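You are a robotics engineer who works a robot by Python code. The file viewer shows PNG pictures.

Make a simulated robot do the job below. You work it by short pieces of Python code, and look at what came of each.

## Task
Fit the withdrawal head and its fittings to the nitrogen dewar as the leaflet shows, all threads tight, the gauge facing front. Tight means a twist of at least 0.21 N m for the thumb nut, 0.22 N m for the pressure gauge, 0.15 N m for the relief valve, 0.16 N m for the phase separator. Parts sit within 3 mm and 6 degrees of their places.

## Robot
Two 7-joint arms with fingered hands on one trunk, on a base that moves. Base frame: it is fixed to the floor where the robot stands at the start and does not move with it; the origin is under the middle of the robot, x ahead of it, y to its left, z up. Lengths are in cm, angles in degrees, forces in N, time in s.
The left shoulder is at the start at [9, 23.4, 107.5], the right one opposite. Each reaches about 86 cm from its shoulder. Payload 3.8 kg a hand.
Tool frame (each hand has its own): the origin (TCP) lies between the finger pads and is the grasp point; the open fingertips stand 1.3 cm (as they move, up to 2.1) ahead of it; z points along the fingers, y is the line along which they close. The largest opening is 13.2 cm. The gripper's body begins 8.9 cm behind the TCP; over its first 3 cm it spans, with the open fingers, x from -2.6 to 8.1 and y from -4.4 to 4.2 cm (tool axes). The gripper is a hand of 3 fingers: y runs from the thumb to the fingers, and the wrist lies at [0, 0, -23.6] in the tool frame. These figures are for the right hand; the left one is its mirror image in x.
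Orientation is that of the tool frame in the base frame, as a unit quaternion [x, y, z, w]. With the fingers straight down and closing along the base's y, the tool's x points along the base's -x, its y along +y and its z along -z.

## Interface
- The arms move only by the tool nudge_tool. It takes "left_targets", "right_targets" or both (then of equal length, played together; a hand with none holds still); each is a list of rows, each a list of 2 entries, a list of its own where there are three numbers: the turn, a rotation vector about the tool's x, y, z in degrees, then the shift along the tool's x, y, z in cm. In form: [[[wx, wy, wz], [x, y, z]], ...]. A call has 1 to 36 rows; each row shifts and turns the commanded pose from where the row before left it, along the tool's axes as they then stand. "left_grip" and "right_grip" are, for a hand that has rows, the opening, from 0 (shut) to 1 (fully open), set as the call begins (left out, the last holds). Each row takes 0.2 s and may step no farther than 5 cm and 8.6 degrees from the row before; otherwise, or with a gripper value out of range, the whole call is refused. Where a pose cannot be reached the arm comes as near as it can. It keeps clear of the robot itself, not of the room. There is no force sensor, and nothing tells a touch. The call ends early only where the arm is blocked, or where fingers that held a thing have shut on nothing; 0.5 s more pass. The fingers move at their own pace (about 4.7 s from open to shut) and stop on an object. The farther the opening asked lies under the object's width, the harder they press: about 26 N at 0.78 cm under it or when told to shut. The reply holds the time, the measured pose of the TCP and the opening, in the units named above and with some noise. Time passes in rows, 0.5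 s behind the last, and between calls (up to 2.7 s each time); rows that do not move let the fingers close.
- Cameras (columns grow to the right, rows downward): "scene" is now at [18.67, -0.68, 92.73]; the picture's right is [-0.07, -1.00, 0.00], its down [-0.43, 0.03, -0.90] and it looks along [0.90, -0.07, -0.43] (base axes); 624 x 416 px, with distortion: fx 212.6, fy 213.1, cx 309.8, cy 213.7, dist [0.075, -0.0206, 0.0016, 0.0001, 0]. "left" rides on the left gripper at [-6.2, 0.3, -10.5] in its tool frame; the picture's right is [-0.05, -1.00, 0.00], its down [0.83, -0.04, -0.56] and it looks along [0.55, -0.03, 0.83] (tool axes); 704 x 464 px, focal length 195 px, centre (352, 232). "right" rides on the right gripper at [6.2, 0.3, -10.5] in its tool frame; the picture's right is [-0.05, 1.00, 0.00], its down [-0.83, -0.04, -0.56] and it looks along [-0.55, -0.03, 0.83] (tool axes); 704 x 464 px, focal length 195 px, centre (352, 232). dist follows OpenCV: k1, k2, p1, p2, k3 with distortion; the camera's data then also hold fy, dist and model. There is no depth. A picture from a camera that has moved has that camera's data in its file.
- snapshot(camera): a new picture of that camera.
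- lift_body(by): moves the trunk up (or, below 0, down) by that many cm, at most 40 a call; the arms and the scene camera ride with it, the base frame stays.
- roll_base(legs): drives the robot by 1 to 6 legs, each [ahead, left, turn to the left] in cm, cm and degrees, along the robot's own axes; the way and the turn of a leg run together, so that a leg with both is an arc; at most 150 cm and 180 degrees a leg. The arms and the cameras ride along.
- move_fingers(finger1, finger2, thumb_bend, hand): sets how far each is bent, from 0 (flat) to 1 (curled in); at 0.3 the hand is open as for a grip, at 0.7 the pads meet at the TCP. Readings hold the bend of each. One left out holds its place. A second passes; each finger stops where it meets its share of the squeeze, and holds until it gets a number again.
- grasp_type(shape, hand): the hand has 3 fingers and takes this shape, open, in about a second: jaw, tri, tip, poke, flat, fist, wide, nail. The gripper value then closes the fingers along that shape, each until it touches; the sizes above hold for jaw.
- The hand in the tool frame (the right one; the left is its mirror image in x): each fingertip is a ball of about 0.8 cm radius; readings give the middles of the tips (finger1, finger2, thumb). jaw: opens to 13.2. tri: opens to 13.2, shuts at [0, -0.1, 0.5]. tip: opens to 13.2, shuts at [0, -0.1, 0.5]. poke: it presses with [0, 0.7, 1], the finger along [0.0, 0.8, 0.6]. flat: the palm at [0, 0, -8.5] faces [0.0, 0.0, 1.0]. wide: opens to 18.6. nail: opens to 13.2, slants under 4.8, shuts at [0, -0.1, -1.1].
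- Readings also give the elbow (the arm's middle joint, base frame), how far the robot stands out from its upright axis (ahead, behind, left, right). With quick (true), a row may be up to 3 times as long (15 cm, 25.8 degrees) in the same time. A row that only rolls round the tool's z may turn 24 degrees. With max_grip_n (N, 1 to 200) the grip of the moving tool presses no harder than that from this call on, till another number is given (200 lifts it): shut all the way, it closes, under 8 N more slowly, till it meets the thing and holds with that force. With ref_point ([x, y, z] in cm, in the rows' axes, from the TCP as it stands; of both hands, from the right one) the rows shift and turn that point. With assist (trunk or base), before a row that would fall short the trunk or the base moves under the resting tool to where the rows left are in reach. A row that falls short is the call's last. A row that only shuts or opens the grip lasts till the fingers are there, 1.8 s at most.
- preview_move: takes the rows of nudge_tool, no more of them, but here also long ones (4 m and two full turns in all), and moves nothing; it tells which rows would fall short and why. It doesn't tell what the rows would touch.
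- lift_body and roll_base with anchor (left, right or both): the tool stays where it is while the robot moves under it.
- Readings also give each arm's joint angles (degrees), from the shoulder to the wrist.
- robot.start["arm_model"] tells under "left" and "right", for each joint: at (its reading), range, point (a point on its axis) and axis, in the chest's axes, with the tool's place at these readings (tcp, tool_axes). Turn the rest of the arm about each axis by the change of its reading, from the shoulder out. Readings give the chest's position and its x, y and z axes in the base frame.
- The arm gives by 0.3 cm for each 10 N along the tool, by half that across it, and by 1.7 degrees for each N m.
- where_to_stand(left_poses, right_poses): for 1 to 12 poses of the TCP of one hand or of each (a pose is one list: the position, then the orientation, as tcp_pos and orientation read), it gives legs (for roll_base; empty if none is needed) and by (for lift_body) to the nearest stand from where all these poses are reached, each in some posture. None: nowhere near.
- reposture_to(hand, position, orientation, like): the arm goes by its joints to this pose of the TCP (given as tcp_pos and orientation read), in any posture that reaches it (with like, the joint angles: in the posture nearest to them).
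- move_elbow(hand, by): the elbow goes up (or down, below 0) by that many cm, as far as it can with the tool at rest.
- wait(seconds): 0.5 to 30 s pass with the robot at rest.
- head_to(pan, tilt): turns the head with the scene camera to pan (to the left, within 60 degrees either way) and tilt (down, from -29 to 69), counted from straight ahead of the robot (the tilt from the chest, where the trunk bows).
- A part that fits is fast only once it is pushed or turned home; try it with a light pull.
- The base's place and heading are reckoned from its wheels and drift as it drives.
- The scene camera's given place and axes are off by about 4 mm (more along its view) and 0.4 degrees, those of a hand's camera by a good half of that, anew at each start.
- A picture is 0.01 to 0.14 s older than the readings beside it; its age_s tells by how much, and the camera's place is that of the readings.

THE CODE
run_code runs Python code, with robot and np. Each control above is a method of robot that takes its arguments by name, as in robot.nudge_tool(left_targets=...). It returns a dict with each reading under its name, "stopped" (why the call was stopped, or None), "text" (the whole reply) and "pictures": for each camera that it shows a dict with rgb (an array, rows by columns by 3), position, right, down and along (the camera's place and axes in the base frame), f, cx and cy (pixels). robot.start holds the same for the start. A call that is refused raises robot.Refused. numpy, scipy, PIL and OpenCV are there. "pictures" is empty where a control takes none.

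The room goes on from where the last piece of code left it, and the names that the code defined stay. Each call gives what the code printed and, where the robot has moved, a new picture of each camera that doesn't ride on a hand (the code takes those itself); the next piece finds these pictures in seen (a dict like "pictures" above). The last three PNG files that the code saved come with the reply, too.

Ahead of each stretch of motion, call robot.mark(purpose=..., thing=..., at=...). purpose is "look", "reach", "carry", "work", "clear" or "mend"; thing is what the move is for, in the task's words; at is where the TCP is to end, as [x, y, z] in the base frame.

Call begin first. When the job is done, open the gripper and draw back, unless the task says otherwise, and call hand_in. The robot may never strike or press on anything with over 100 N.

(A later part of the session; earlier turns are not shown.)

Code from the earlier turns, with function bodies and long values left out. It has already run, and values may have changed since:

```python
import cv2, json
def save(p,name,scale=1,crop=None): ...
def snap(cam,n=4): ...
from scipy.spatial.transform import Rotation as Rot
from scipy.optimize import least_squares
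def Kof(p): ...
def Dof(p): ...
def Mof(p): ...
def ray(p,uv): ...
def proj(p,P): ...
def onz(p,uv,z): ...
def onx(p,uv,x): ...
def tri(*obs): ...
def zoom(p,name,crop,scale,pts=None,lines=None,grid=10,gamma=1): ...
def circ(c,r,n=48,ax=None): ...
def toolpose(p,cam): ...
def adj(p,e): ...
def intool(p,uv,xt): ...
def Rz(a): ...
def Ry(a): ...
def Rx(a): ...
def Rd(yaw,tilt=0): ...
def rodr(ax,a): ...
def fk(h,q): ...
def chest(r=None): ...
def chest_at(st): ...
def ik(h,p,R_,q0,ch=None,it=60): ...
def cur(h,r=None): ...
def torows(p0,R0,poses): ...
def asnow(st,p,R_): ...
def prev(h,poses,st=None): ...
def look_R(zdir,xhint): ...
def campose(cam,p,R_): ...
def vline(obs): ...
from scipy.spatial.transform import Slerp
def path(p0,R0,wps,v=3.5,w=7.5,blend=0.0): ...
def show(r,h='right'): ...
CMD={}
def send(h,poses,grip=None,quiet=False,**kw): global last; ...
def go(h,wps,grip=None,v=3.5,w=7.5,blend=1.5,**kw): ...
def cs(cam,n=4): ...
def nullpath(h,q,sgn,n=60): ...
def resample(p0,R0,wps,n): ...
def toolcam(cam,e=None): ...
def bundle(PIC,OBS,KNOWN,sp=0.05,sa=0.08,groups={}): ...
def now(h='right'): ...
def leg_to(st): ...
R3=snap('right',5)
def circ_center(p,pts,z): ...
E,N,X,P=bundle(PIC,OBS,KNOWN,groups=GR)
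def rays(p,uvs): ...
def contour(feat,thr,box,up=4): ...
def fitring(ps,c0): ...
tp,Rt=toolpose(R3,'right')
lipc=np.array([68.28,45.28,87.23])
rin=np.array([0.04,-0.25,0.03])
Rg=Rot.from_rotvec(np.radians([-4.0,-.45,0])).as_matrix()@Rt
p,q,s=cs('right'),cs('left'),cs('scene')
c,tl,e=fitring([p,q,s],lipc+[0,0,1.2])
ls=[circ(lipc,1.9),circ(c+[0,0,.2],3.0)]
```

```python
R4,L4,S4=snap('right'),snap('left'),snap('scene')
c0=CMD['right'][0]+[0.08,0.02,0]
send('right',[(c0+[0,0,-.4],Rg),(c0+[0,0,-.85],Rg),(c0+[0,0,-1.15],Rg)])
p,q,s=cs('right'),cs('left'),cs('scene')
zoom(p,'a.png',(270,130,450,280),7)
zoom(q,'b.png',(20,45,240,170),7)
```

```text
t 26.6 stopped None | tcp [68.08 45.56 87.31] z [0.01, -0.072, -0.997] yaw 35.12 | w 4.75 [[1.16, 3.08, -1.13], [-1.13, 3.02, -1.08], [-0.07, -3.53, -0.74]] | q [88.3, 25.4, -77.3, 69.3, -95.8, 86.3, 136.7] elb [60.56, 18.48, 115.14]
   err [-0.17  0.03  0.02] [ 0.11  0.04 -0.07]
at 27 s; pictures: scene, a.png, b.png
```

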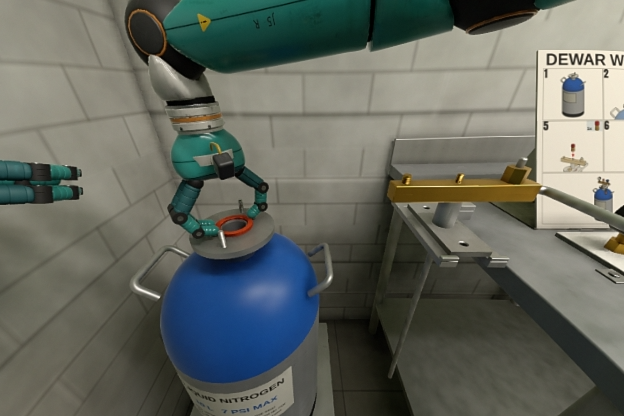

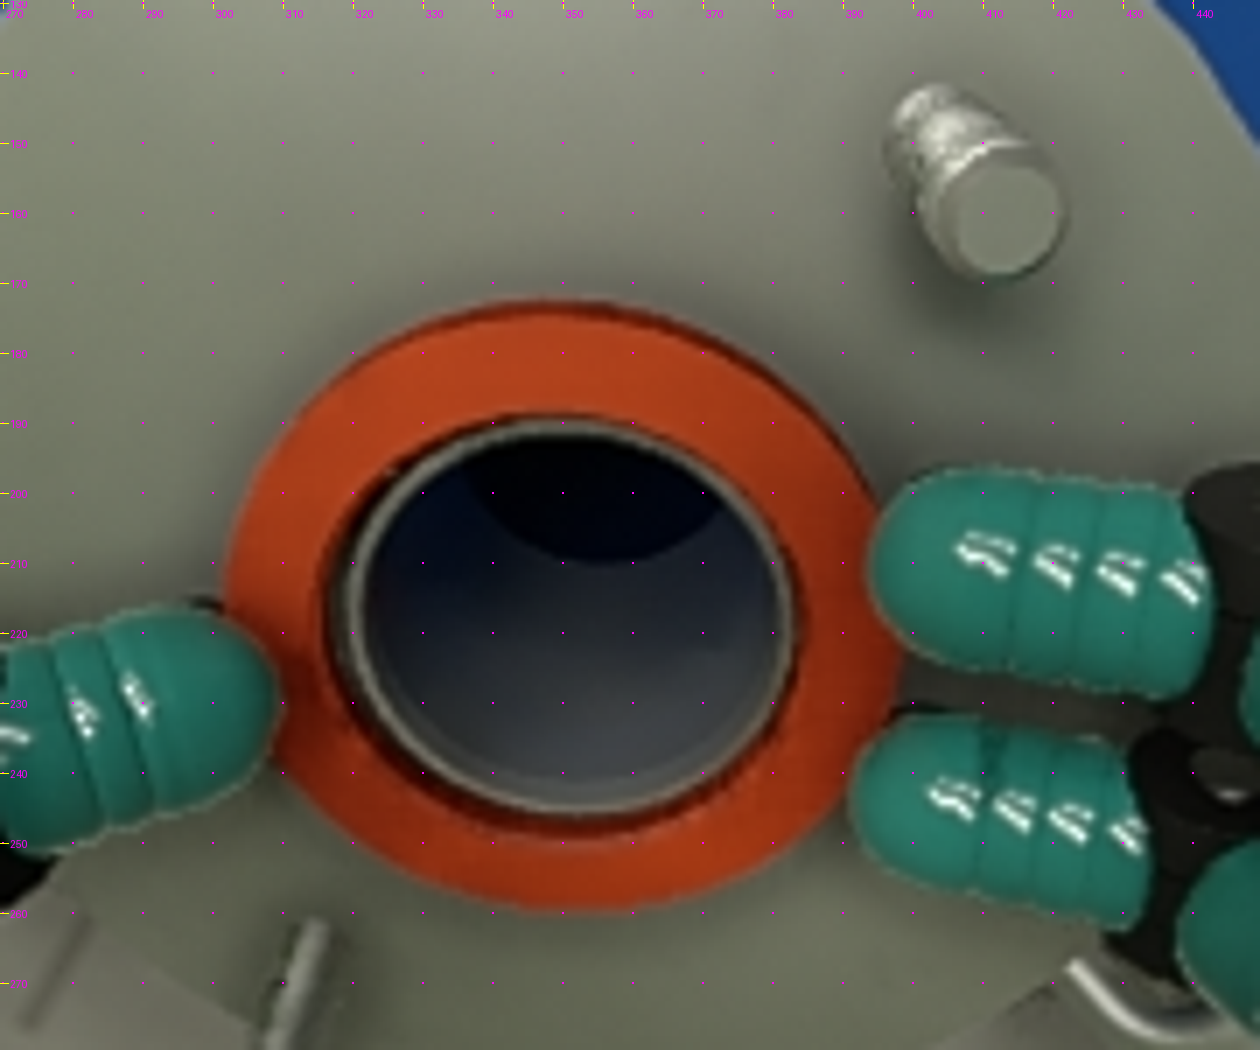

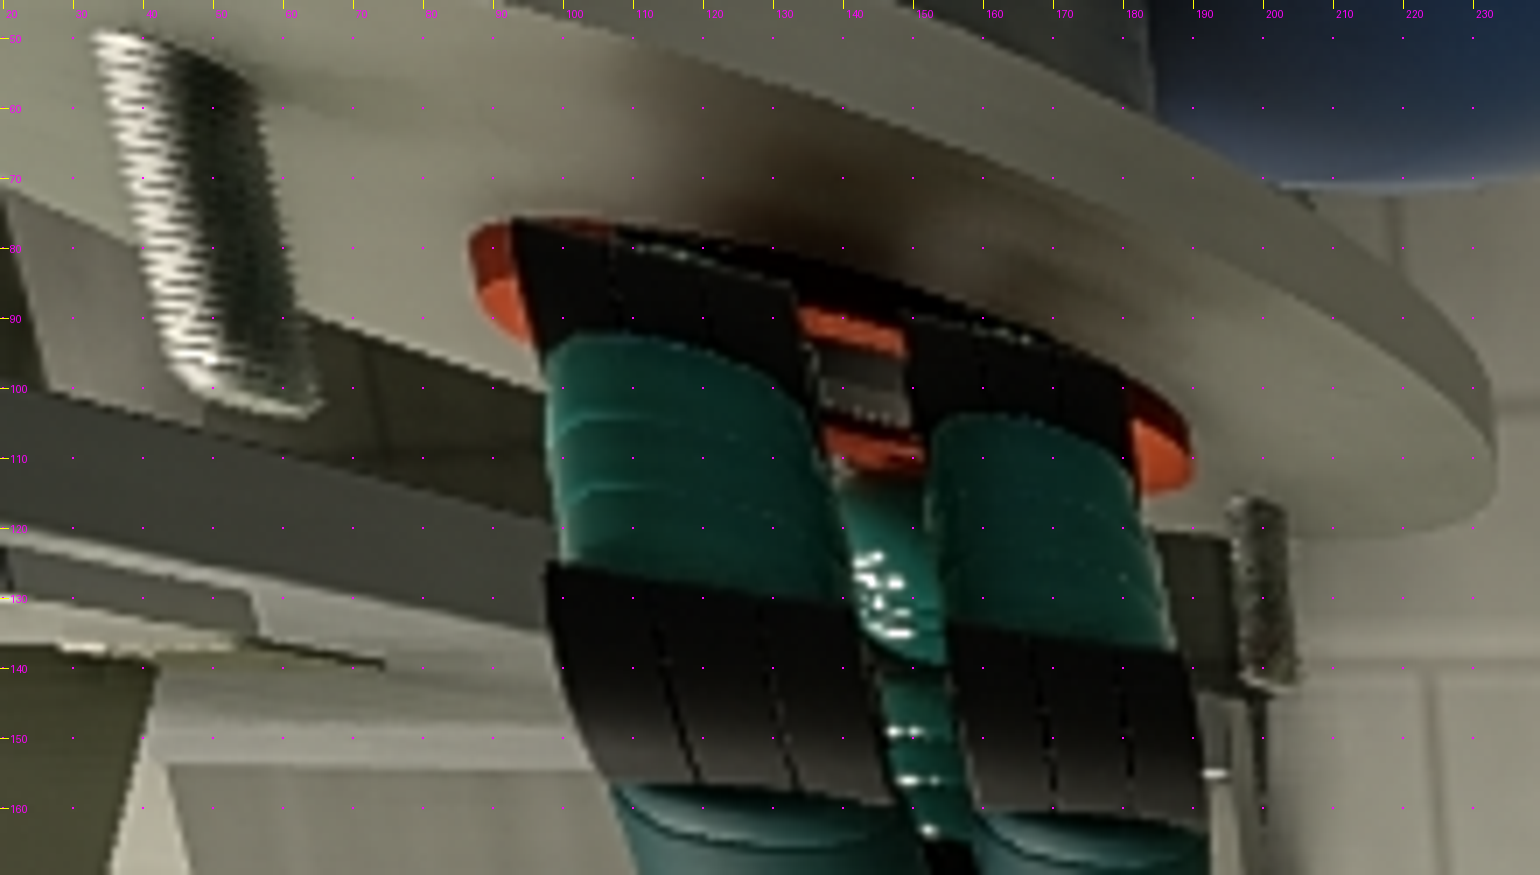

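```python
robot.mark(purpose='clear',thing='gasket',at=[68.2,45.4,100])
c1=CMD['right'][0].copy();Rl_=Rd(35);sl=Slerp([0,1],Rot.from_matrix([Rg,Rl_]))
send('right',[(c1+[.1*t,-.15*t,z],sl(t).as_matrix()) for t,z in ((.25,.12),(.6,.35),(.9,.55),(1,.62))],grip=0.5)
p,q=cs('right'),cs('left')
zoom(p,'a.png',(270,130,450,280),7)
zoom(q,'b.png',(20,45,240,170),7)
```

```text
t 27.9 stopped None | tcp [68.22 45.52 87.93] z [0.002, -0.006, -1.0] yaw 35.17 | w 6.42 [[1.2, 4.13, 0.12], [-1.25, 4.09, 0.06], [-0.1, -4.22, 0.0]] | q [87.3, 28.6, -75.6, 73.1, -95.4, 84.0, 136.8] elb [60.91, 16.73, 115.31]
   err [-0.13  0.14  0.02] [-0.33 -0.1   0.17]
at 28 s; pictures: scene, a.png, b.png
```

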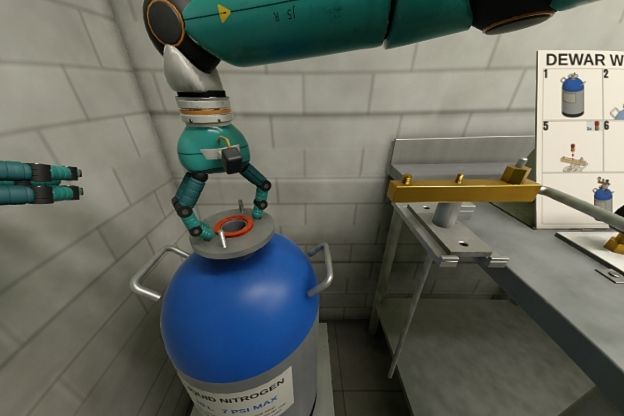

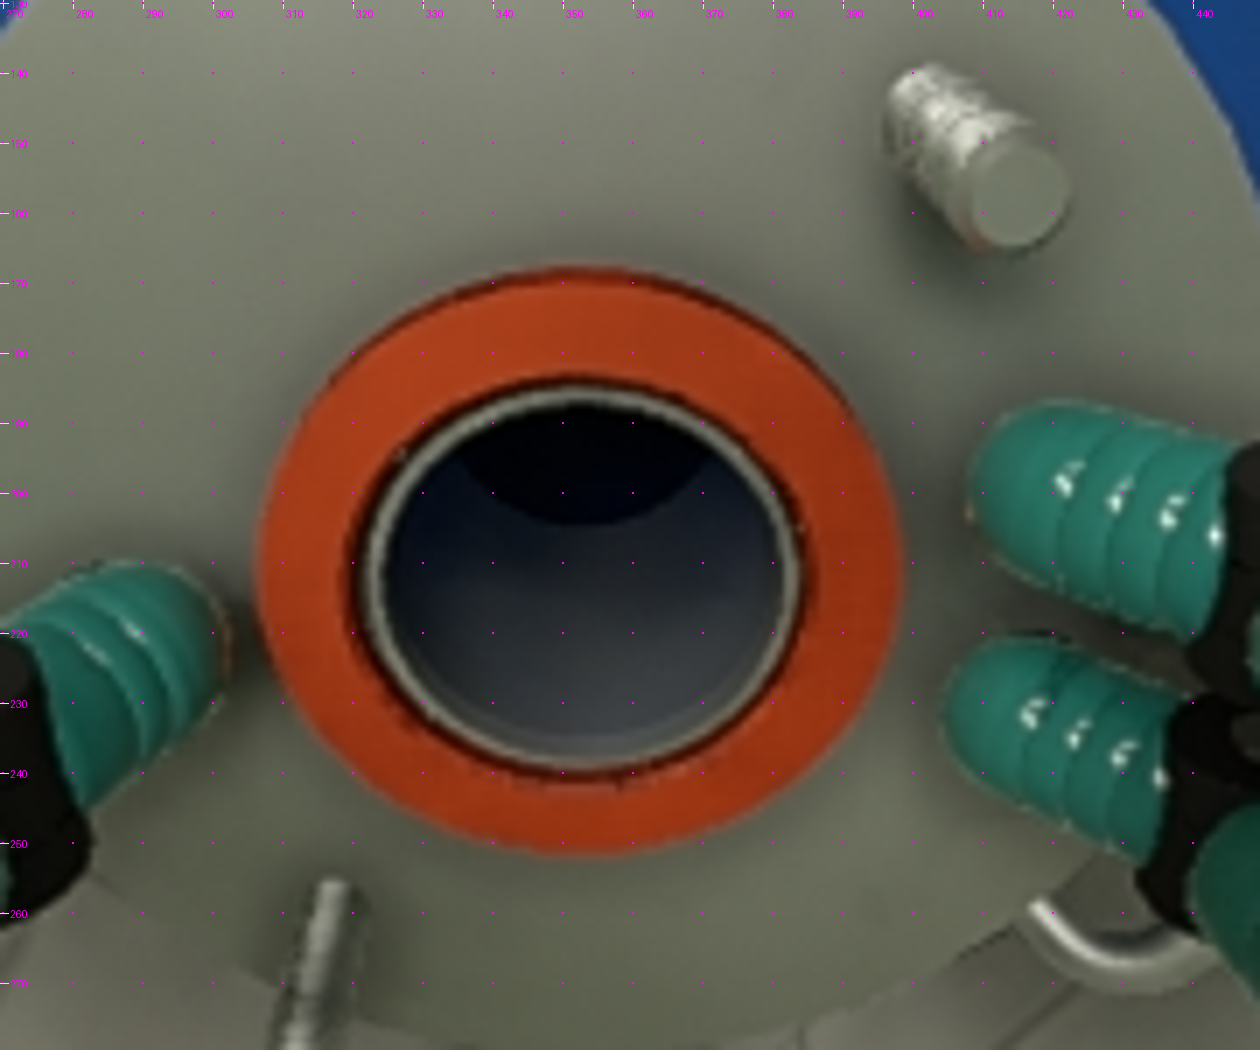

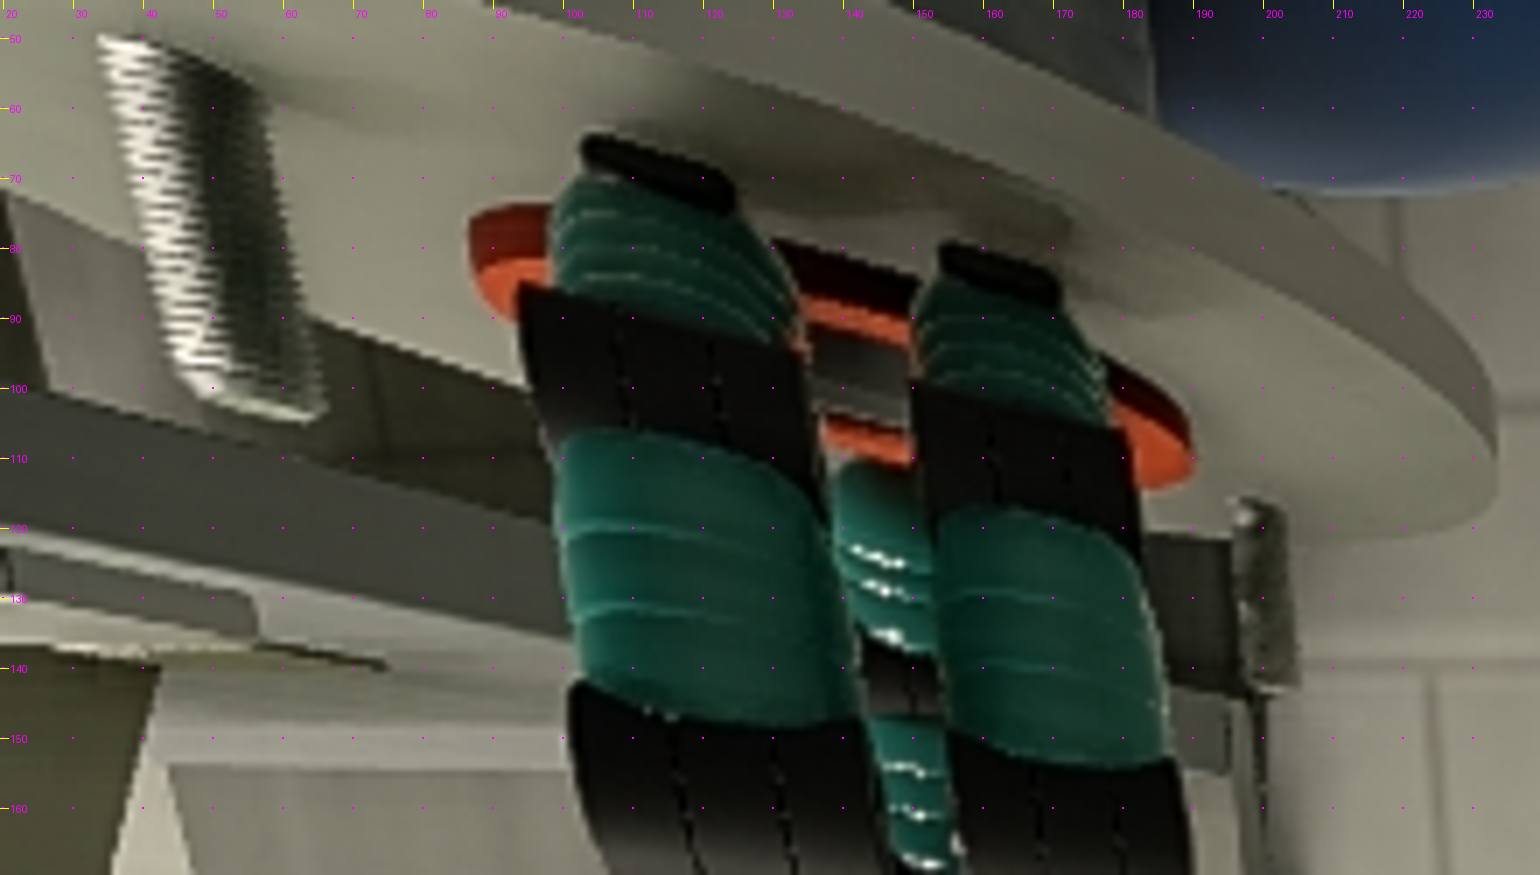

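```python
c1=CMD['right'][0].copy()
go('right',[(c1+[0,0,5],Rd(35))],quiet=True)
H0=np.array([65.27,12.28,88.72]);yawH=-1.8
Rh=Rd(90+yawH,-30)
gp=H0+Rz(yawH)@[0,-1.7,94.05-88.72]-0.8*Rh[:,2]
robot.mark(purpose='reach',thing='withdrawal head',at=gp.round(1).tolist())
last=robot.grasp_type(shape='jaw',hand='right')
go('right',[([67.5,35,102],Rd(50,-6)),(gp-7*Rh[:,2],Rh)],grip=0.42,max_grip_n=200,v=4)
```

```text
t 32.6 stopped None | tcp [ 65.09   6.66 100.97] z [0.012, 0.502, -0.865] yaw 88.0 | w 5.52 [[1.15, 3.61, 0.46], [-1.26, 3.48, 0.47], [-0.06, -3.67, 0.42]] | q [53.4, 116.8, -59.4, 116.0, -43.2, 54.6, 23.4] elb [40.15, -19.2, 130.71]
   err [-0.   -0.02  0.17] [ 0.18  0.37 -0.2 ]
at 33 s; pictures: scene
```

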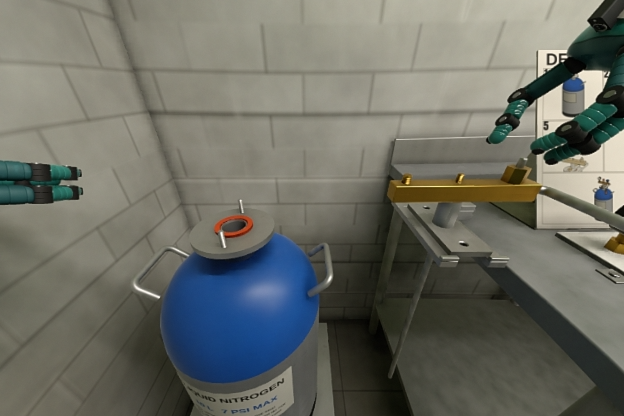

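```python
def box(x0,x1,y0,y1,z0,z1):
    a=[[x0,y0],[x1,y0],[x1,y1],[x0,y1],[x0,y0]]
    return [np.array([[u,v,z] for u,v in a]) for z in (z0,z1)]+[np.array([[u,v,z0],[u,v,z1]]) for u,v in a[:4]]
HEADL=box(-1.1,1.1,-9.9,8.8,4.28,6.6)+box(-6.55,6.55,-2.5,2.5,-.6,0)+[circ([5,0,0],.45),circ([-5,0,0],.45),circ([0,0,7.87],.4),circ([0,7,7.87],.55),circ([0,-7,9.87],.4),np.array([[0,0,-.6],[0,0,-45.5]]),circ([-15.95,-11.8,2.6],1)]
def xf(ls,p,R_): return [np.array(p)+l@R_.T for l in ls]
R5,S5,L5=snap('right'),snap('scene'),snap('left')
print(now()[0],CMD['right'][0])
ls=xf(HEADL,H0,Rz(yawH))
zoom(adj(R5,E['right']),'a.png',(200,0,560,280),4,lines=ls,grid=20)
zoom(adj(S5,E['scene']),'b.png',(370,90,624,400),3.5,lines=ls,grid=20)
zoom(L5,'c.png',(20,45,240,170),5)
```

```text
[ 65.     6.74 100.92] [ 65.09   6.68 100.8 ]
at 33 s; pictures: a.png, b.png, c.png
```

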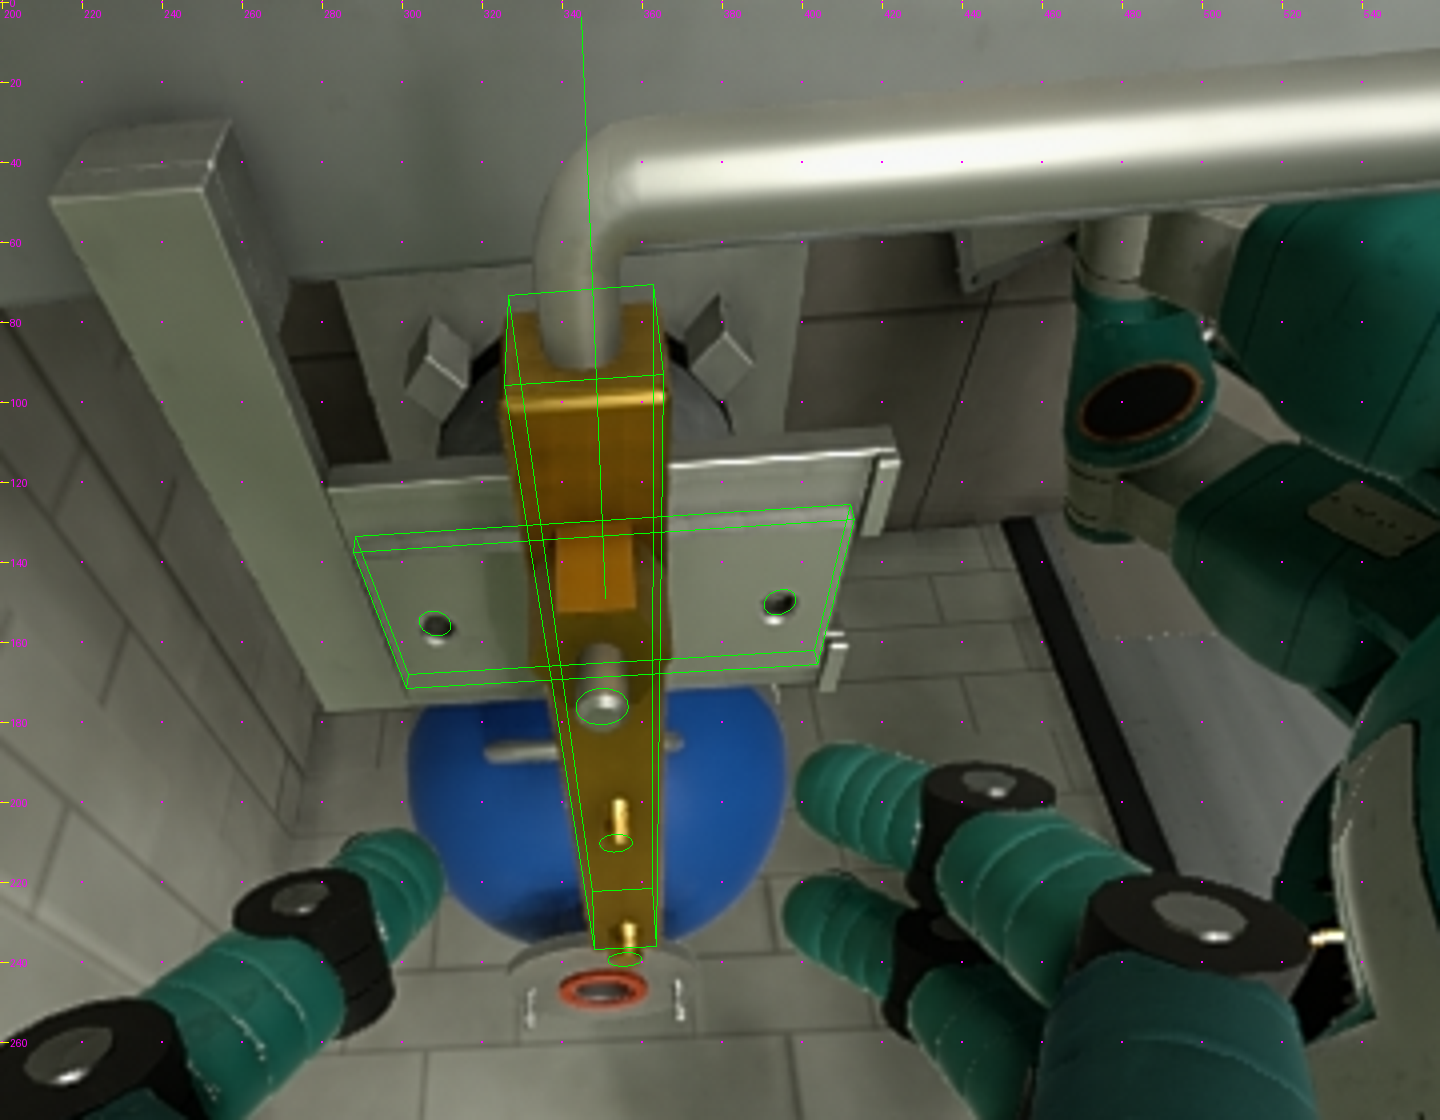

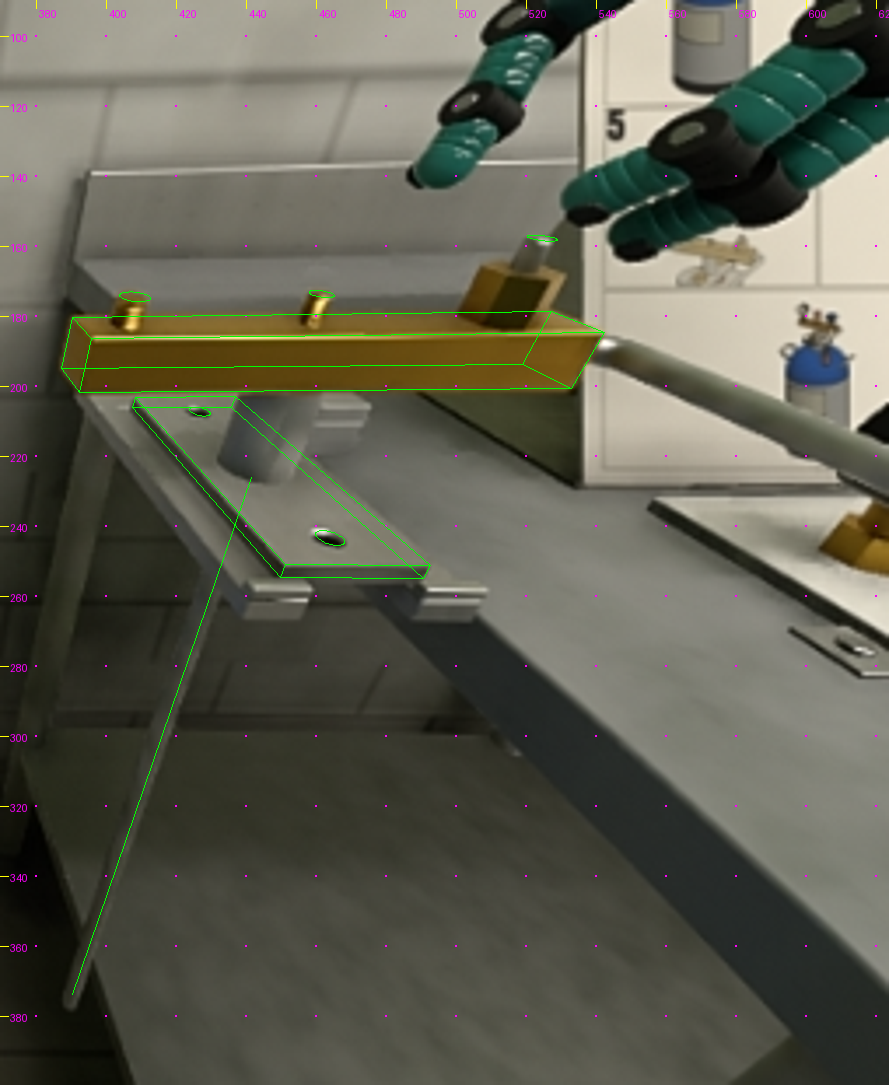

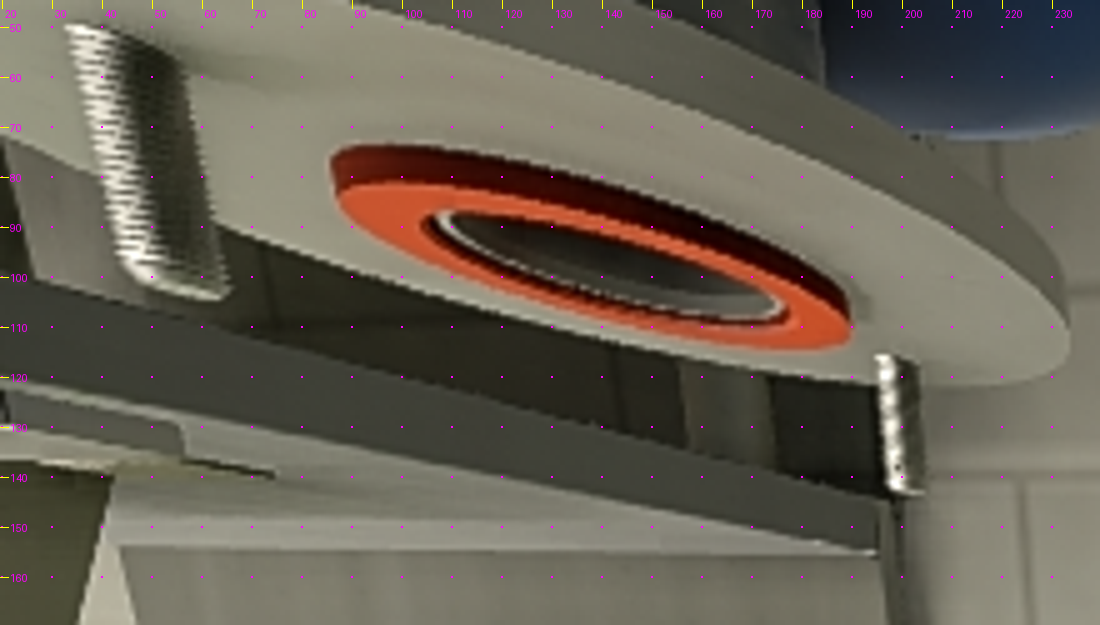

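```python
D0=np.array([68.26,45.25,86.97]) # flange centre
off=gp-H0
print(prev('right',[(gp,Rh),(gp+[0,0,25],Rh),(gp+[0,0,48.5],Rh),(D0+off+[0,0,50.3],Rh),(D0+off+[0,0,25],Rh),(D0+off+[0,0,1],Rh)]))
go('right',[(gp,Rh)],grip=0.29,v=2.5)
send('right',[(gp,Rh)]*2,grip=0)
R6,S6=snap('right'),snap('scene')
zoom(adj(R6,E['right']),'a.png',(230,90,490,340),4.5,lines=ls,grid=20)
zoom(adj(S6,E['scene']),'b.png',(380,110,600,280),6)
```

```text
every row is in reach
right fingertips at the last pose, as now bent (base frame): [[64.4, 42.5, 92.7], [64.6, 44.5, 93.9], [71.7, 43.2, 93.5]]
t 33.8 stopped None | tcp [65.12 10.3  94.72] z [0.01, 0.499, -0.867] yaw 88.1 | w 3.78 [[1.16, 2.57, 0.48], [-1.23, 2.53, 0.44], [0.08, -2.7, 0.28]] | q [49.6, 107.9, -60.2, 118.4, -54.3, 46.3, 31.6] elb [43.54, -18.83, 127.08]
   err [-0.08  0.12 -0.02] [-0.07  0.43 -0.1 ]
t 35.4 stopped None | tcp [65.13 10.31 94.71] z [0.01, 0.499, -0.867] yaw 88.1 | w 2.32 [[1.2, 1.59, 0.4], [-1.21, 1.61, 0.46], [-0.05, -1.98, 0.26]] | q [49.6, 107.9, -60.2, 118.4, -54.3, 46.3, 31.6] elb [43.54, -18.83, 127.08]
   err [-0.07  0.13 -0.03] [-0.07  0.43 -0.1 ]
at 35 s; pictures: scene, a.png, b.png
```

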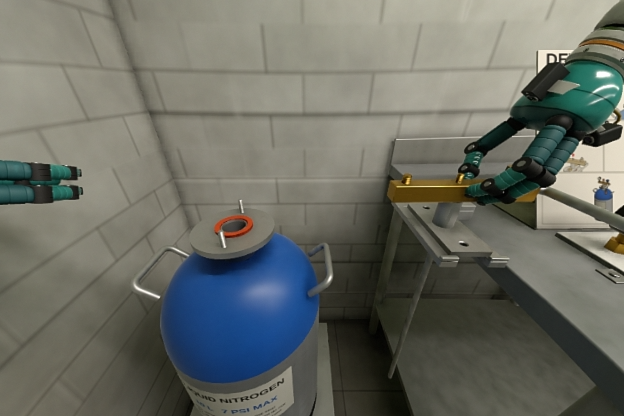

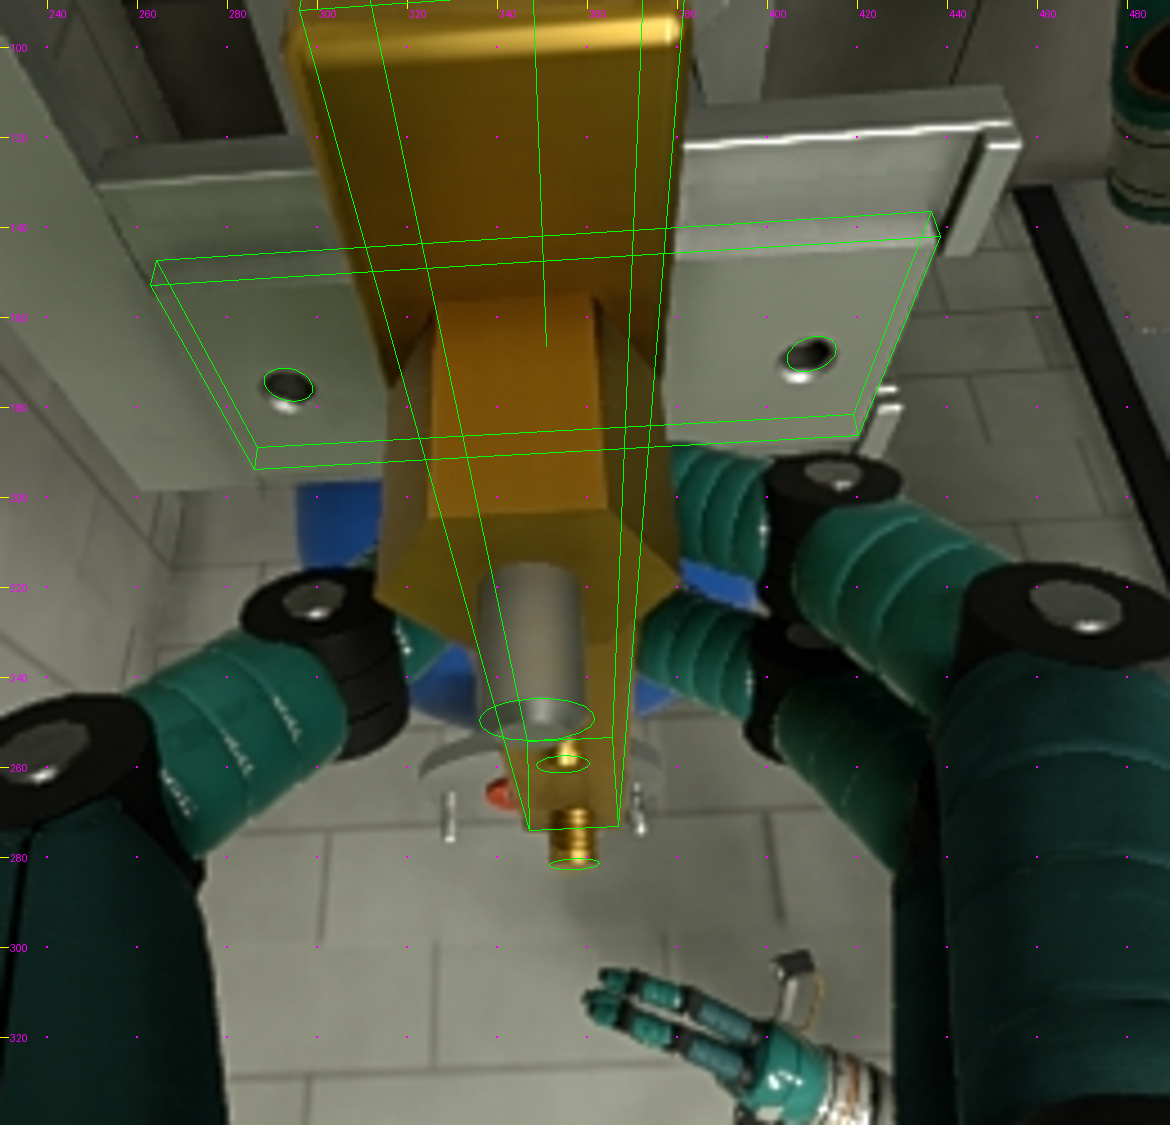

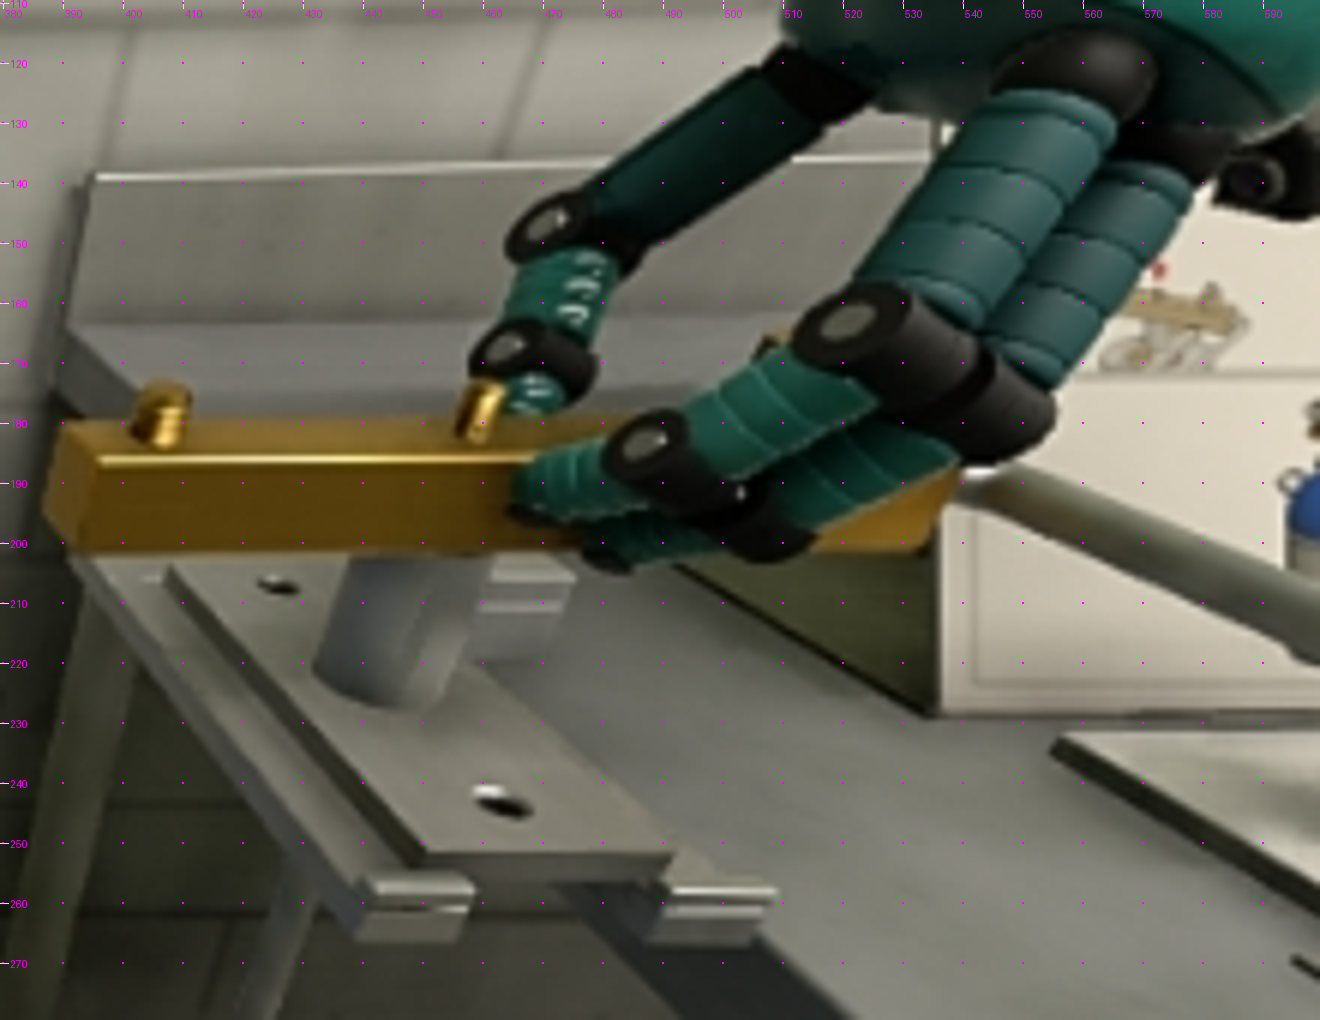

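```python
robot.mark(purpose='carry',thing='withdrawal head',at=(D0+off+[0,0,1]).round(1).tolist())
send('right',[(gp+[0,0,z],Rh) for z in (.4,1.2,2.4,3.8,5,5.6)])
```

```text
t 37.1 stopped None | tcp [ 65.13  10.17 100.34] z [0.013, 0.499, -0.867] yaw 87.98 | w 2.22 [[1.2, 1.59, 0.52], [-1.19, 1.69, 0.47], [0.01, -1.87, 0.33]] | q [53.2, 112.3, -55.5, 118.7, -49.6, 53.2, 33.1] elb [42.02, -18.94, 129.11]
   err [-0.07 -0.01 -0.  ] [-0.05  0.29 -0.22]
at 37 s; pictures: scene
```

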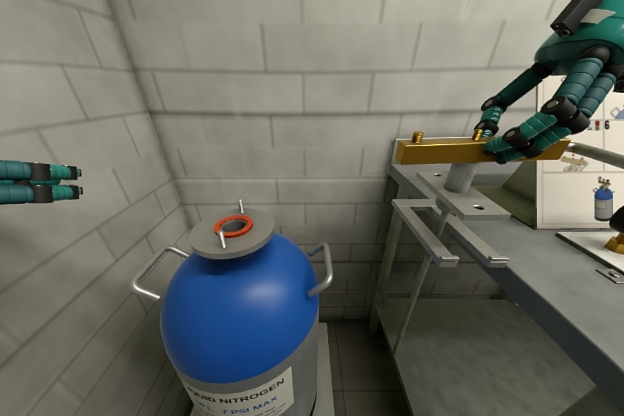

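```python
R7,S7=snap('right'),snap('scene')
t6,Q6=toolpose(R6,'right');t7,Q7=toolpose(R7,'right');print(t7-CMD['right'][0],np.degrees(Rot.from_matrix(Q7@Q6.T).as_rotvec()))
Hin=(Q6.T@(H0-t6),Q6.T@Rz(yawH))
HEADL[-2]=np.array([[0,0,-.6],[0,0,-46.8]])
ls=xf(HEADL,t7+Q7@Hin[0],Q7@Hin[1])
zoom(adj(R7,E['right']),'a.png',(230,90,490,340),4.5,lines=ls,grid=20)
zoom(adj(S7,E['scene']),'b.png',(370,90,624,400),3.8,lines=ls,grid=20)
```

```text
[-0.05  0.03  0.09] [-0.07 -0.14 -0.07]
at 37 s; pictures: a.png, b.png
```

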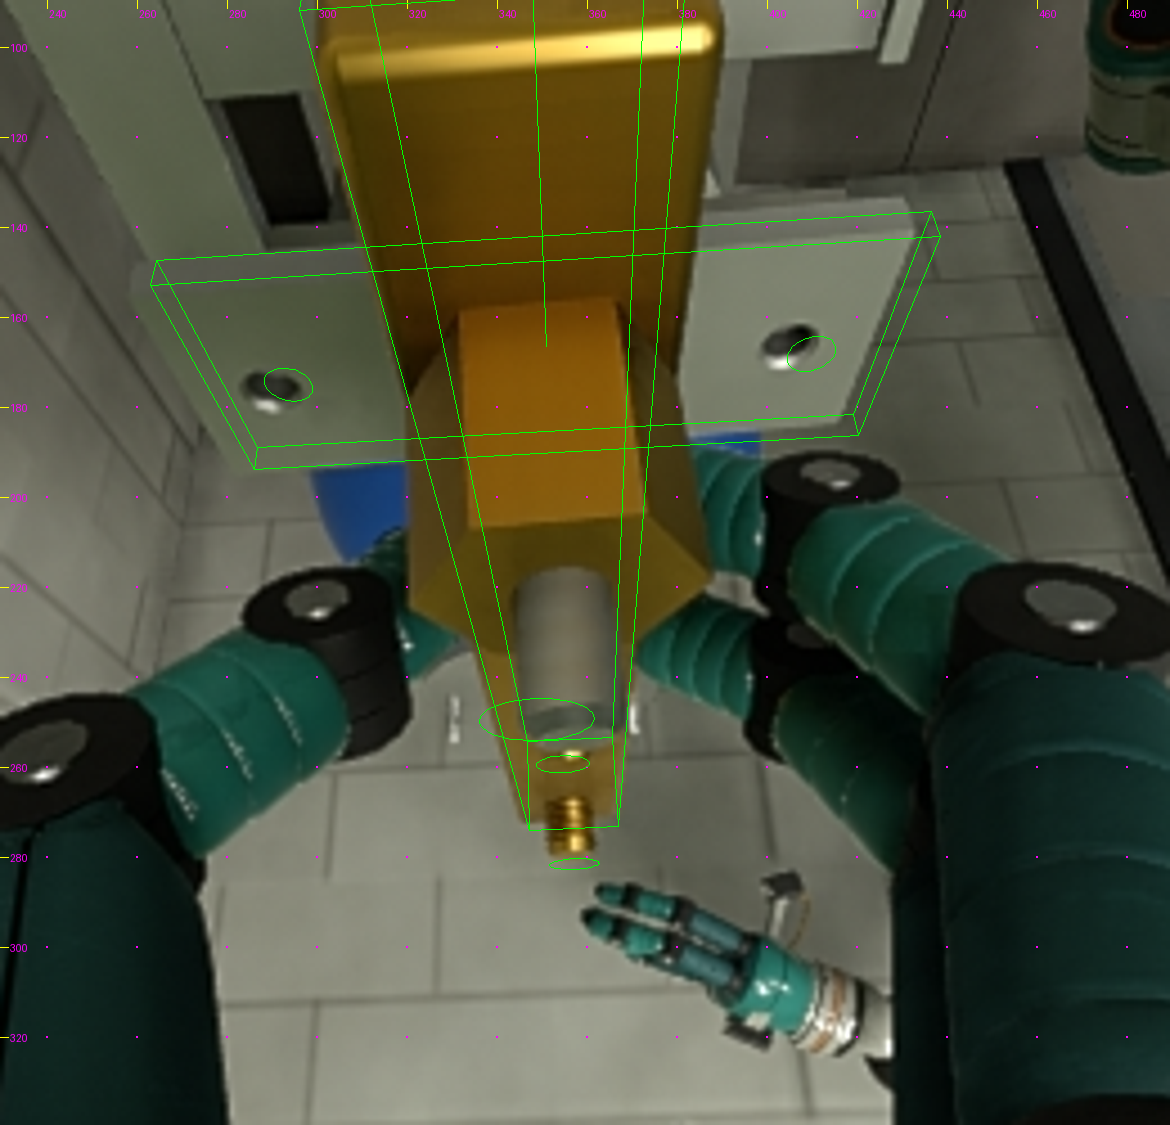

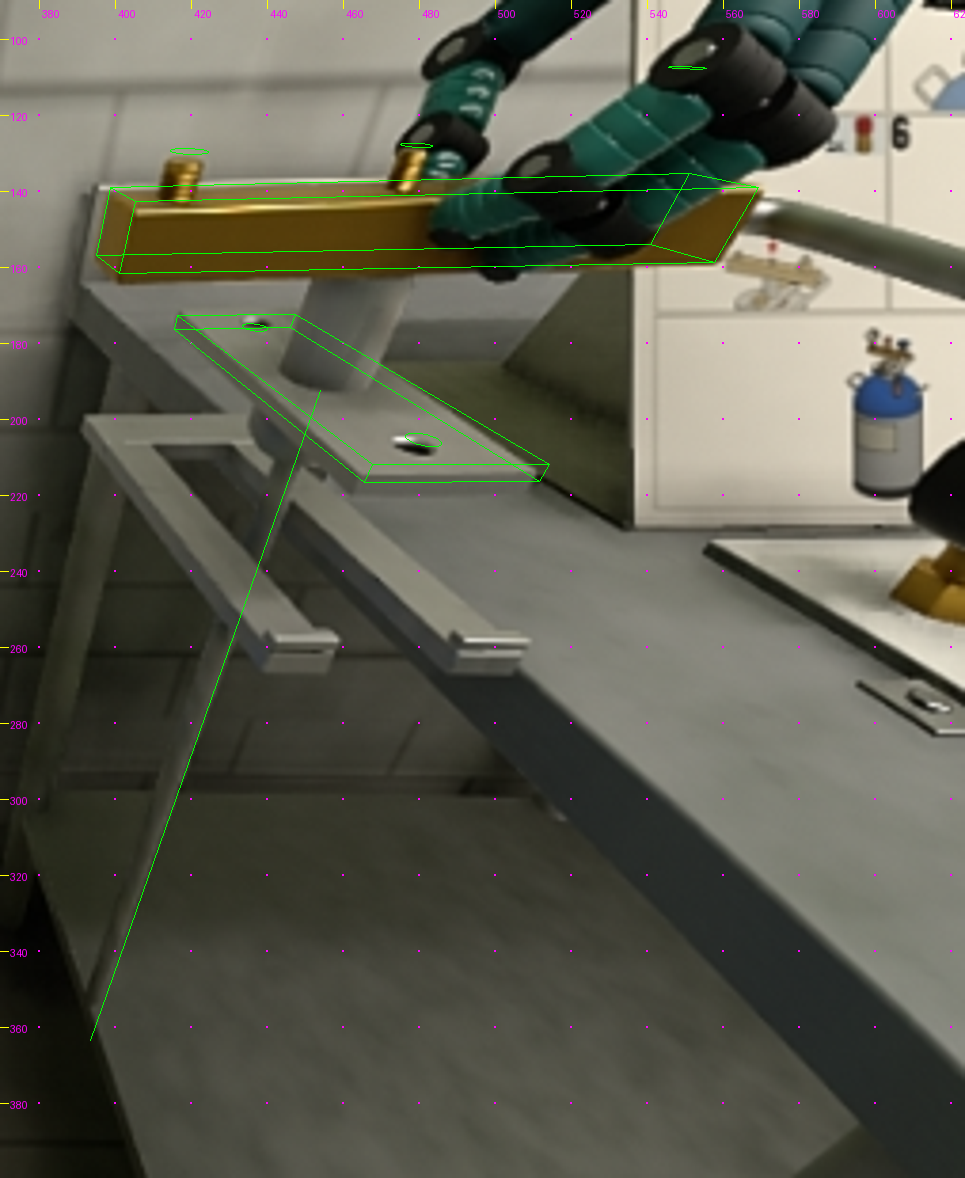

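```python
p6=adj(R6,E['right'])
tohead=lambda W:Rz(yawH).T@(np.array(W)-H0)
print('hex top', tri((p6,(381,218.3)),(P['S3'],(526.7,170))), tri((p6,(364.5,202.3)),(P['S3'],(531.5,168))))
HM={'fh':tohead(onz(p6,(409,169),88.72)),'bh':tohead(onz(p6,(293,176),88.72)),'h1':tohead(onz(p6,(324.5,204.7),97.35)),'h2':tohead(onz(p6,(364.5,202.3),97.35)),'h3':tohead(onz(p6,(312.7,222),97.35)),'h4':tohead(onz(p6,(381,218.3),97.35)),'h5':tohead(onz(p6,(361.3,154.8),95.35)),'pc':tohead(onz(p6,(438.3,142),88.72))}
for k in ('barTL','barBL','barTR','studG','studM','stem','plFL','plFR','fhole'): HM[k]=tohead(X[k])
HM['bhole']=np.array([5.,0,0]);HM['tip']=np.array([0,0,-46.8])
print(HM)
def fitpose(obs,p0,R0,M=None):
    M=M or HM
    def f(x):
        R_=Rot.from_rotvec(x[3:]).as_matrix()@R0
        return np.concatenate([(proj(p,x[:3]+R_@M[k])[0]-uv) for p,d in obs for k,uv in d.items()])
    s=least_squares(f,np.r_[p0,0,0,0],loss='soft_l1');return s.x[:3],Rot.from_rotvec(s.x[3:]).as_matrix()@R0,s.fun
o7=dict(fh=(405,166.5),bh=(289.7,176.3),h1=(333.7,207),h2=(373.3,203.5),h3=(320.5,224.5),h4=(388.5,218),h5=(366,155.7),pc=(433,139))
hp,hR,res=fitpose([(adj(R7,E['right']),o7),(adj(S7,E['scene']),dict(fhole=(478.5,207),bhole=(436.5,175),barTL=(405.3,145.3),barBL=(401,164.3),barTR=(570.5,139.5),tip=(393,355)))],H0+[0,0,5.6],Rz(yawH))
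rv=lambda R_:np.degrees(Rot.from_matrix(R_).as_rotvec())
print(hp,rv(hR),res.round(1),hp+hR@HM['tip'])
Hin=(Q7.T@(hp-t7),Q7.T@hR)
for f_ in last['right_fingertips']: print(Hin[1].T@(np.array(f_)-Hin[0]))
```

```text
hex top (array([63.89,  5.41, 97.42]), array([ 0.96, -1.13, -0.31, -0.29])) (array([64.44,  4.33, 97.47]), array([ 0.97, -1.17, -0.27, -0.25]))
{'fh': array([-4.95,  0.08,  0.  ]), 'bh': array([5.09, 0.11, 0.  ]), 'h1': array([ 0.68, -7.73,  8.63]), 'h2': array([-0.56, -7.74,  8.63]), 'h3': array([ 1.29, -6.7 ,  8.63]), 'h4': array([-1.15, -6.71,  8.63]), 'h5': array([-0.56, -7.77,  6.63]), 'pc': array([-6.54, -2.5 ,  0.  ]), 'barTL': array([-1.09,  8.73,  6.61]), 'barBL': array([-1.12,  8.76,  4.28]), 'barTR': array([-1.09, -9.95,  6.58]), 'studG': array([-0.05,  7.01,  7.87]), 'studM': array([0.02, 0.  , 7.87]), 'stem': array([-0.04, -6.99,  9.87]), 'plFL': array([-6.57,  2.48, -0.01]), 'plFR': array([-6.55, -2.51, -0.03]), 'fhole': array([-4.95, -0.01,  0.04]), 'bhole': array([5., 0., 0.]), 'tip': array([  0. ,   0. , -46.8])}
[65.55 12.21 94.28] [-1.11 -2.75 -2.53] [ 0.8 -0.3  0.4  0.   0.  -0.  -0.1 -0.1 -0.1 -0.5 -0.7  0.   0.4  0.2  1.4 -0.  -0.2 -0.6  0.3 -0.5 -0.8 -0.2 -0.9 -0.5 -0.1 -0.   0.4 -2. ] [67.78 11.25 47.54]
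[-1.64 -2.9   5.14]
[-1.7  -0.88  6.42]
[ 1.84 -1.95  5.74]
at 37 s; pictures: none, as the robot has not moved
```

```python
def gray(p): return np.asarray(p['rgb'],'float32').mean(2)
def track(pa,pb,uv,w=7,guess=None):
    a=np.clip(gray(pa)*1.0,0,255);b=gray(pb)
    T=cv2.getRectSubPix(a,(2*w+1,2*w+1),tuple(map(float,uv)));g=np.array(uv if guess is None else guess,float)
    W=cv2.getRectSubPix(b,(2*w+21,2*w+21),tuple(g));m=cv2.matchTemplate(W,T,cv2.TM_CCOEFF_NORMED);j,i=np.unravel_index(m.argmax(),m.shape);g=g+[i-10,j-10]
    nz=lambda x:(x-x.mean())/(x.std()+1e-6)
    s=least_squares(lambda x:(nz(cv2.getRectSubPix(b,(2*w+1,2*w+1),tuple(x)))-nz(T)).ravel(),g,diff_step=3e-4)
    return s.x
last=robot.wait(seconds=2);show(last)
R8=snap('right')
for k,uv in o7.items(): print(k,track(R7,R8,uv)-uv)
```

```text
t 39.1 stopped None | tcp [ 65.16  10.15 100.32] z [0.013, 0.499, -0.867] yaw 88.06 | w 2.22 [[1.2, 1.59, 0.52], [-1.19, 1.69, 0.47], [0.01, -1.87, 0.33]] | q [53.2, 112.2, -55.6, 118.6, -49.6, 53.3, 33.0] elb [41.97, -19.13, 129.13]
fh [0.19 0.26]
bh [0.04 0.2 ]
h1 [-0.32 -1.  ]
h2 [-0.62 -1.  ]
h3 [-0.19 -0.28]
h4 [-0.3 -0.2]
h5 [-0.27 -0.27]
pc [0.16 0.22]
at 39 s; pictures: scene
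```

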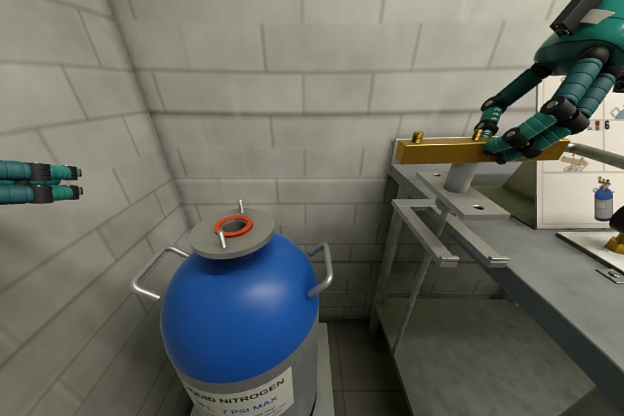

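```python
def tool_for_head(hp,hR):
    Rt=hR@Hin[1].T;return np.array(hp)-Rt@Hin[0],Rt
def smooth(p0,R0,wps,n,blend=0.08):
    """minimum-jerk timing along a rounded polyline"""
    Ps=np.array([p0]+[p for p,_ in wps],float);Rs=[R0]+[R_ for _,R_ in wps]
    d=np.linalg.norm(np.diff(Ps,axis=0),axis=1)+1e-3;T=np.r_[0,np.cumsum(d)]/d.sum();T[-1]=1;sl=Slerp(T,Rot.from_matrix(Rs))
    f=lambda t:np.array([np.interp(t,T,Ps[:,k]) for k in range(3)]);out=[]
    for u in np.linspace(0,1,n+1)[1:]:
        t=min(1,.5-.5*np.cos(np.pi*u));b=min(blend,t,1-t);out.append((np.mean([f(t+e) for e in np.linspace(-b,b,11)],0),sl(t).as_matrix()))
    return out
U=Rz(yawH)
send('right',smooth(*CMD['right'],[tool_for_head(H0+[0,0,20],U),tool_for_head(H0+[0,0,45],U)],16))
```

```text
t 43.4 stopped None | tcp [ 65.32  10.04 139.84] z [-0.036, 0.517, -0.855] yaw 88.84 | w 2.21 [[1.2, 1.59, 0.52], [-1.19, 1.69, 0.47], [0.01, -1.87, 0.33]] | q [141.7, 89.3, -87.2, 67.8, -41.2, 115.2, 53.5] elb [47.93, -10.97, 138.18]
   err [ 0.12 -0.12 -0.  ] [-0.02  0.21  0.11]
at 43 s; pictures: scene
```

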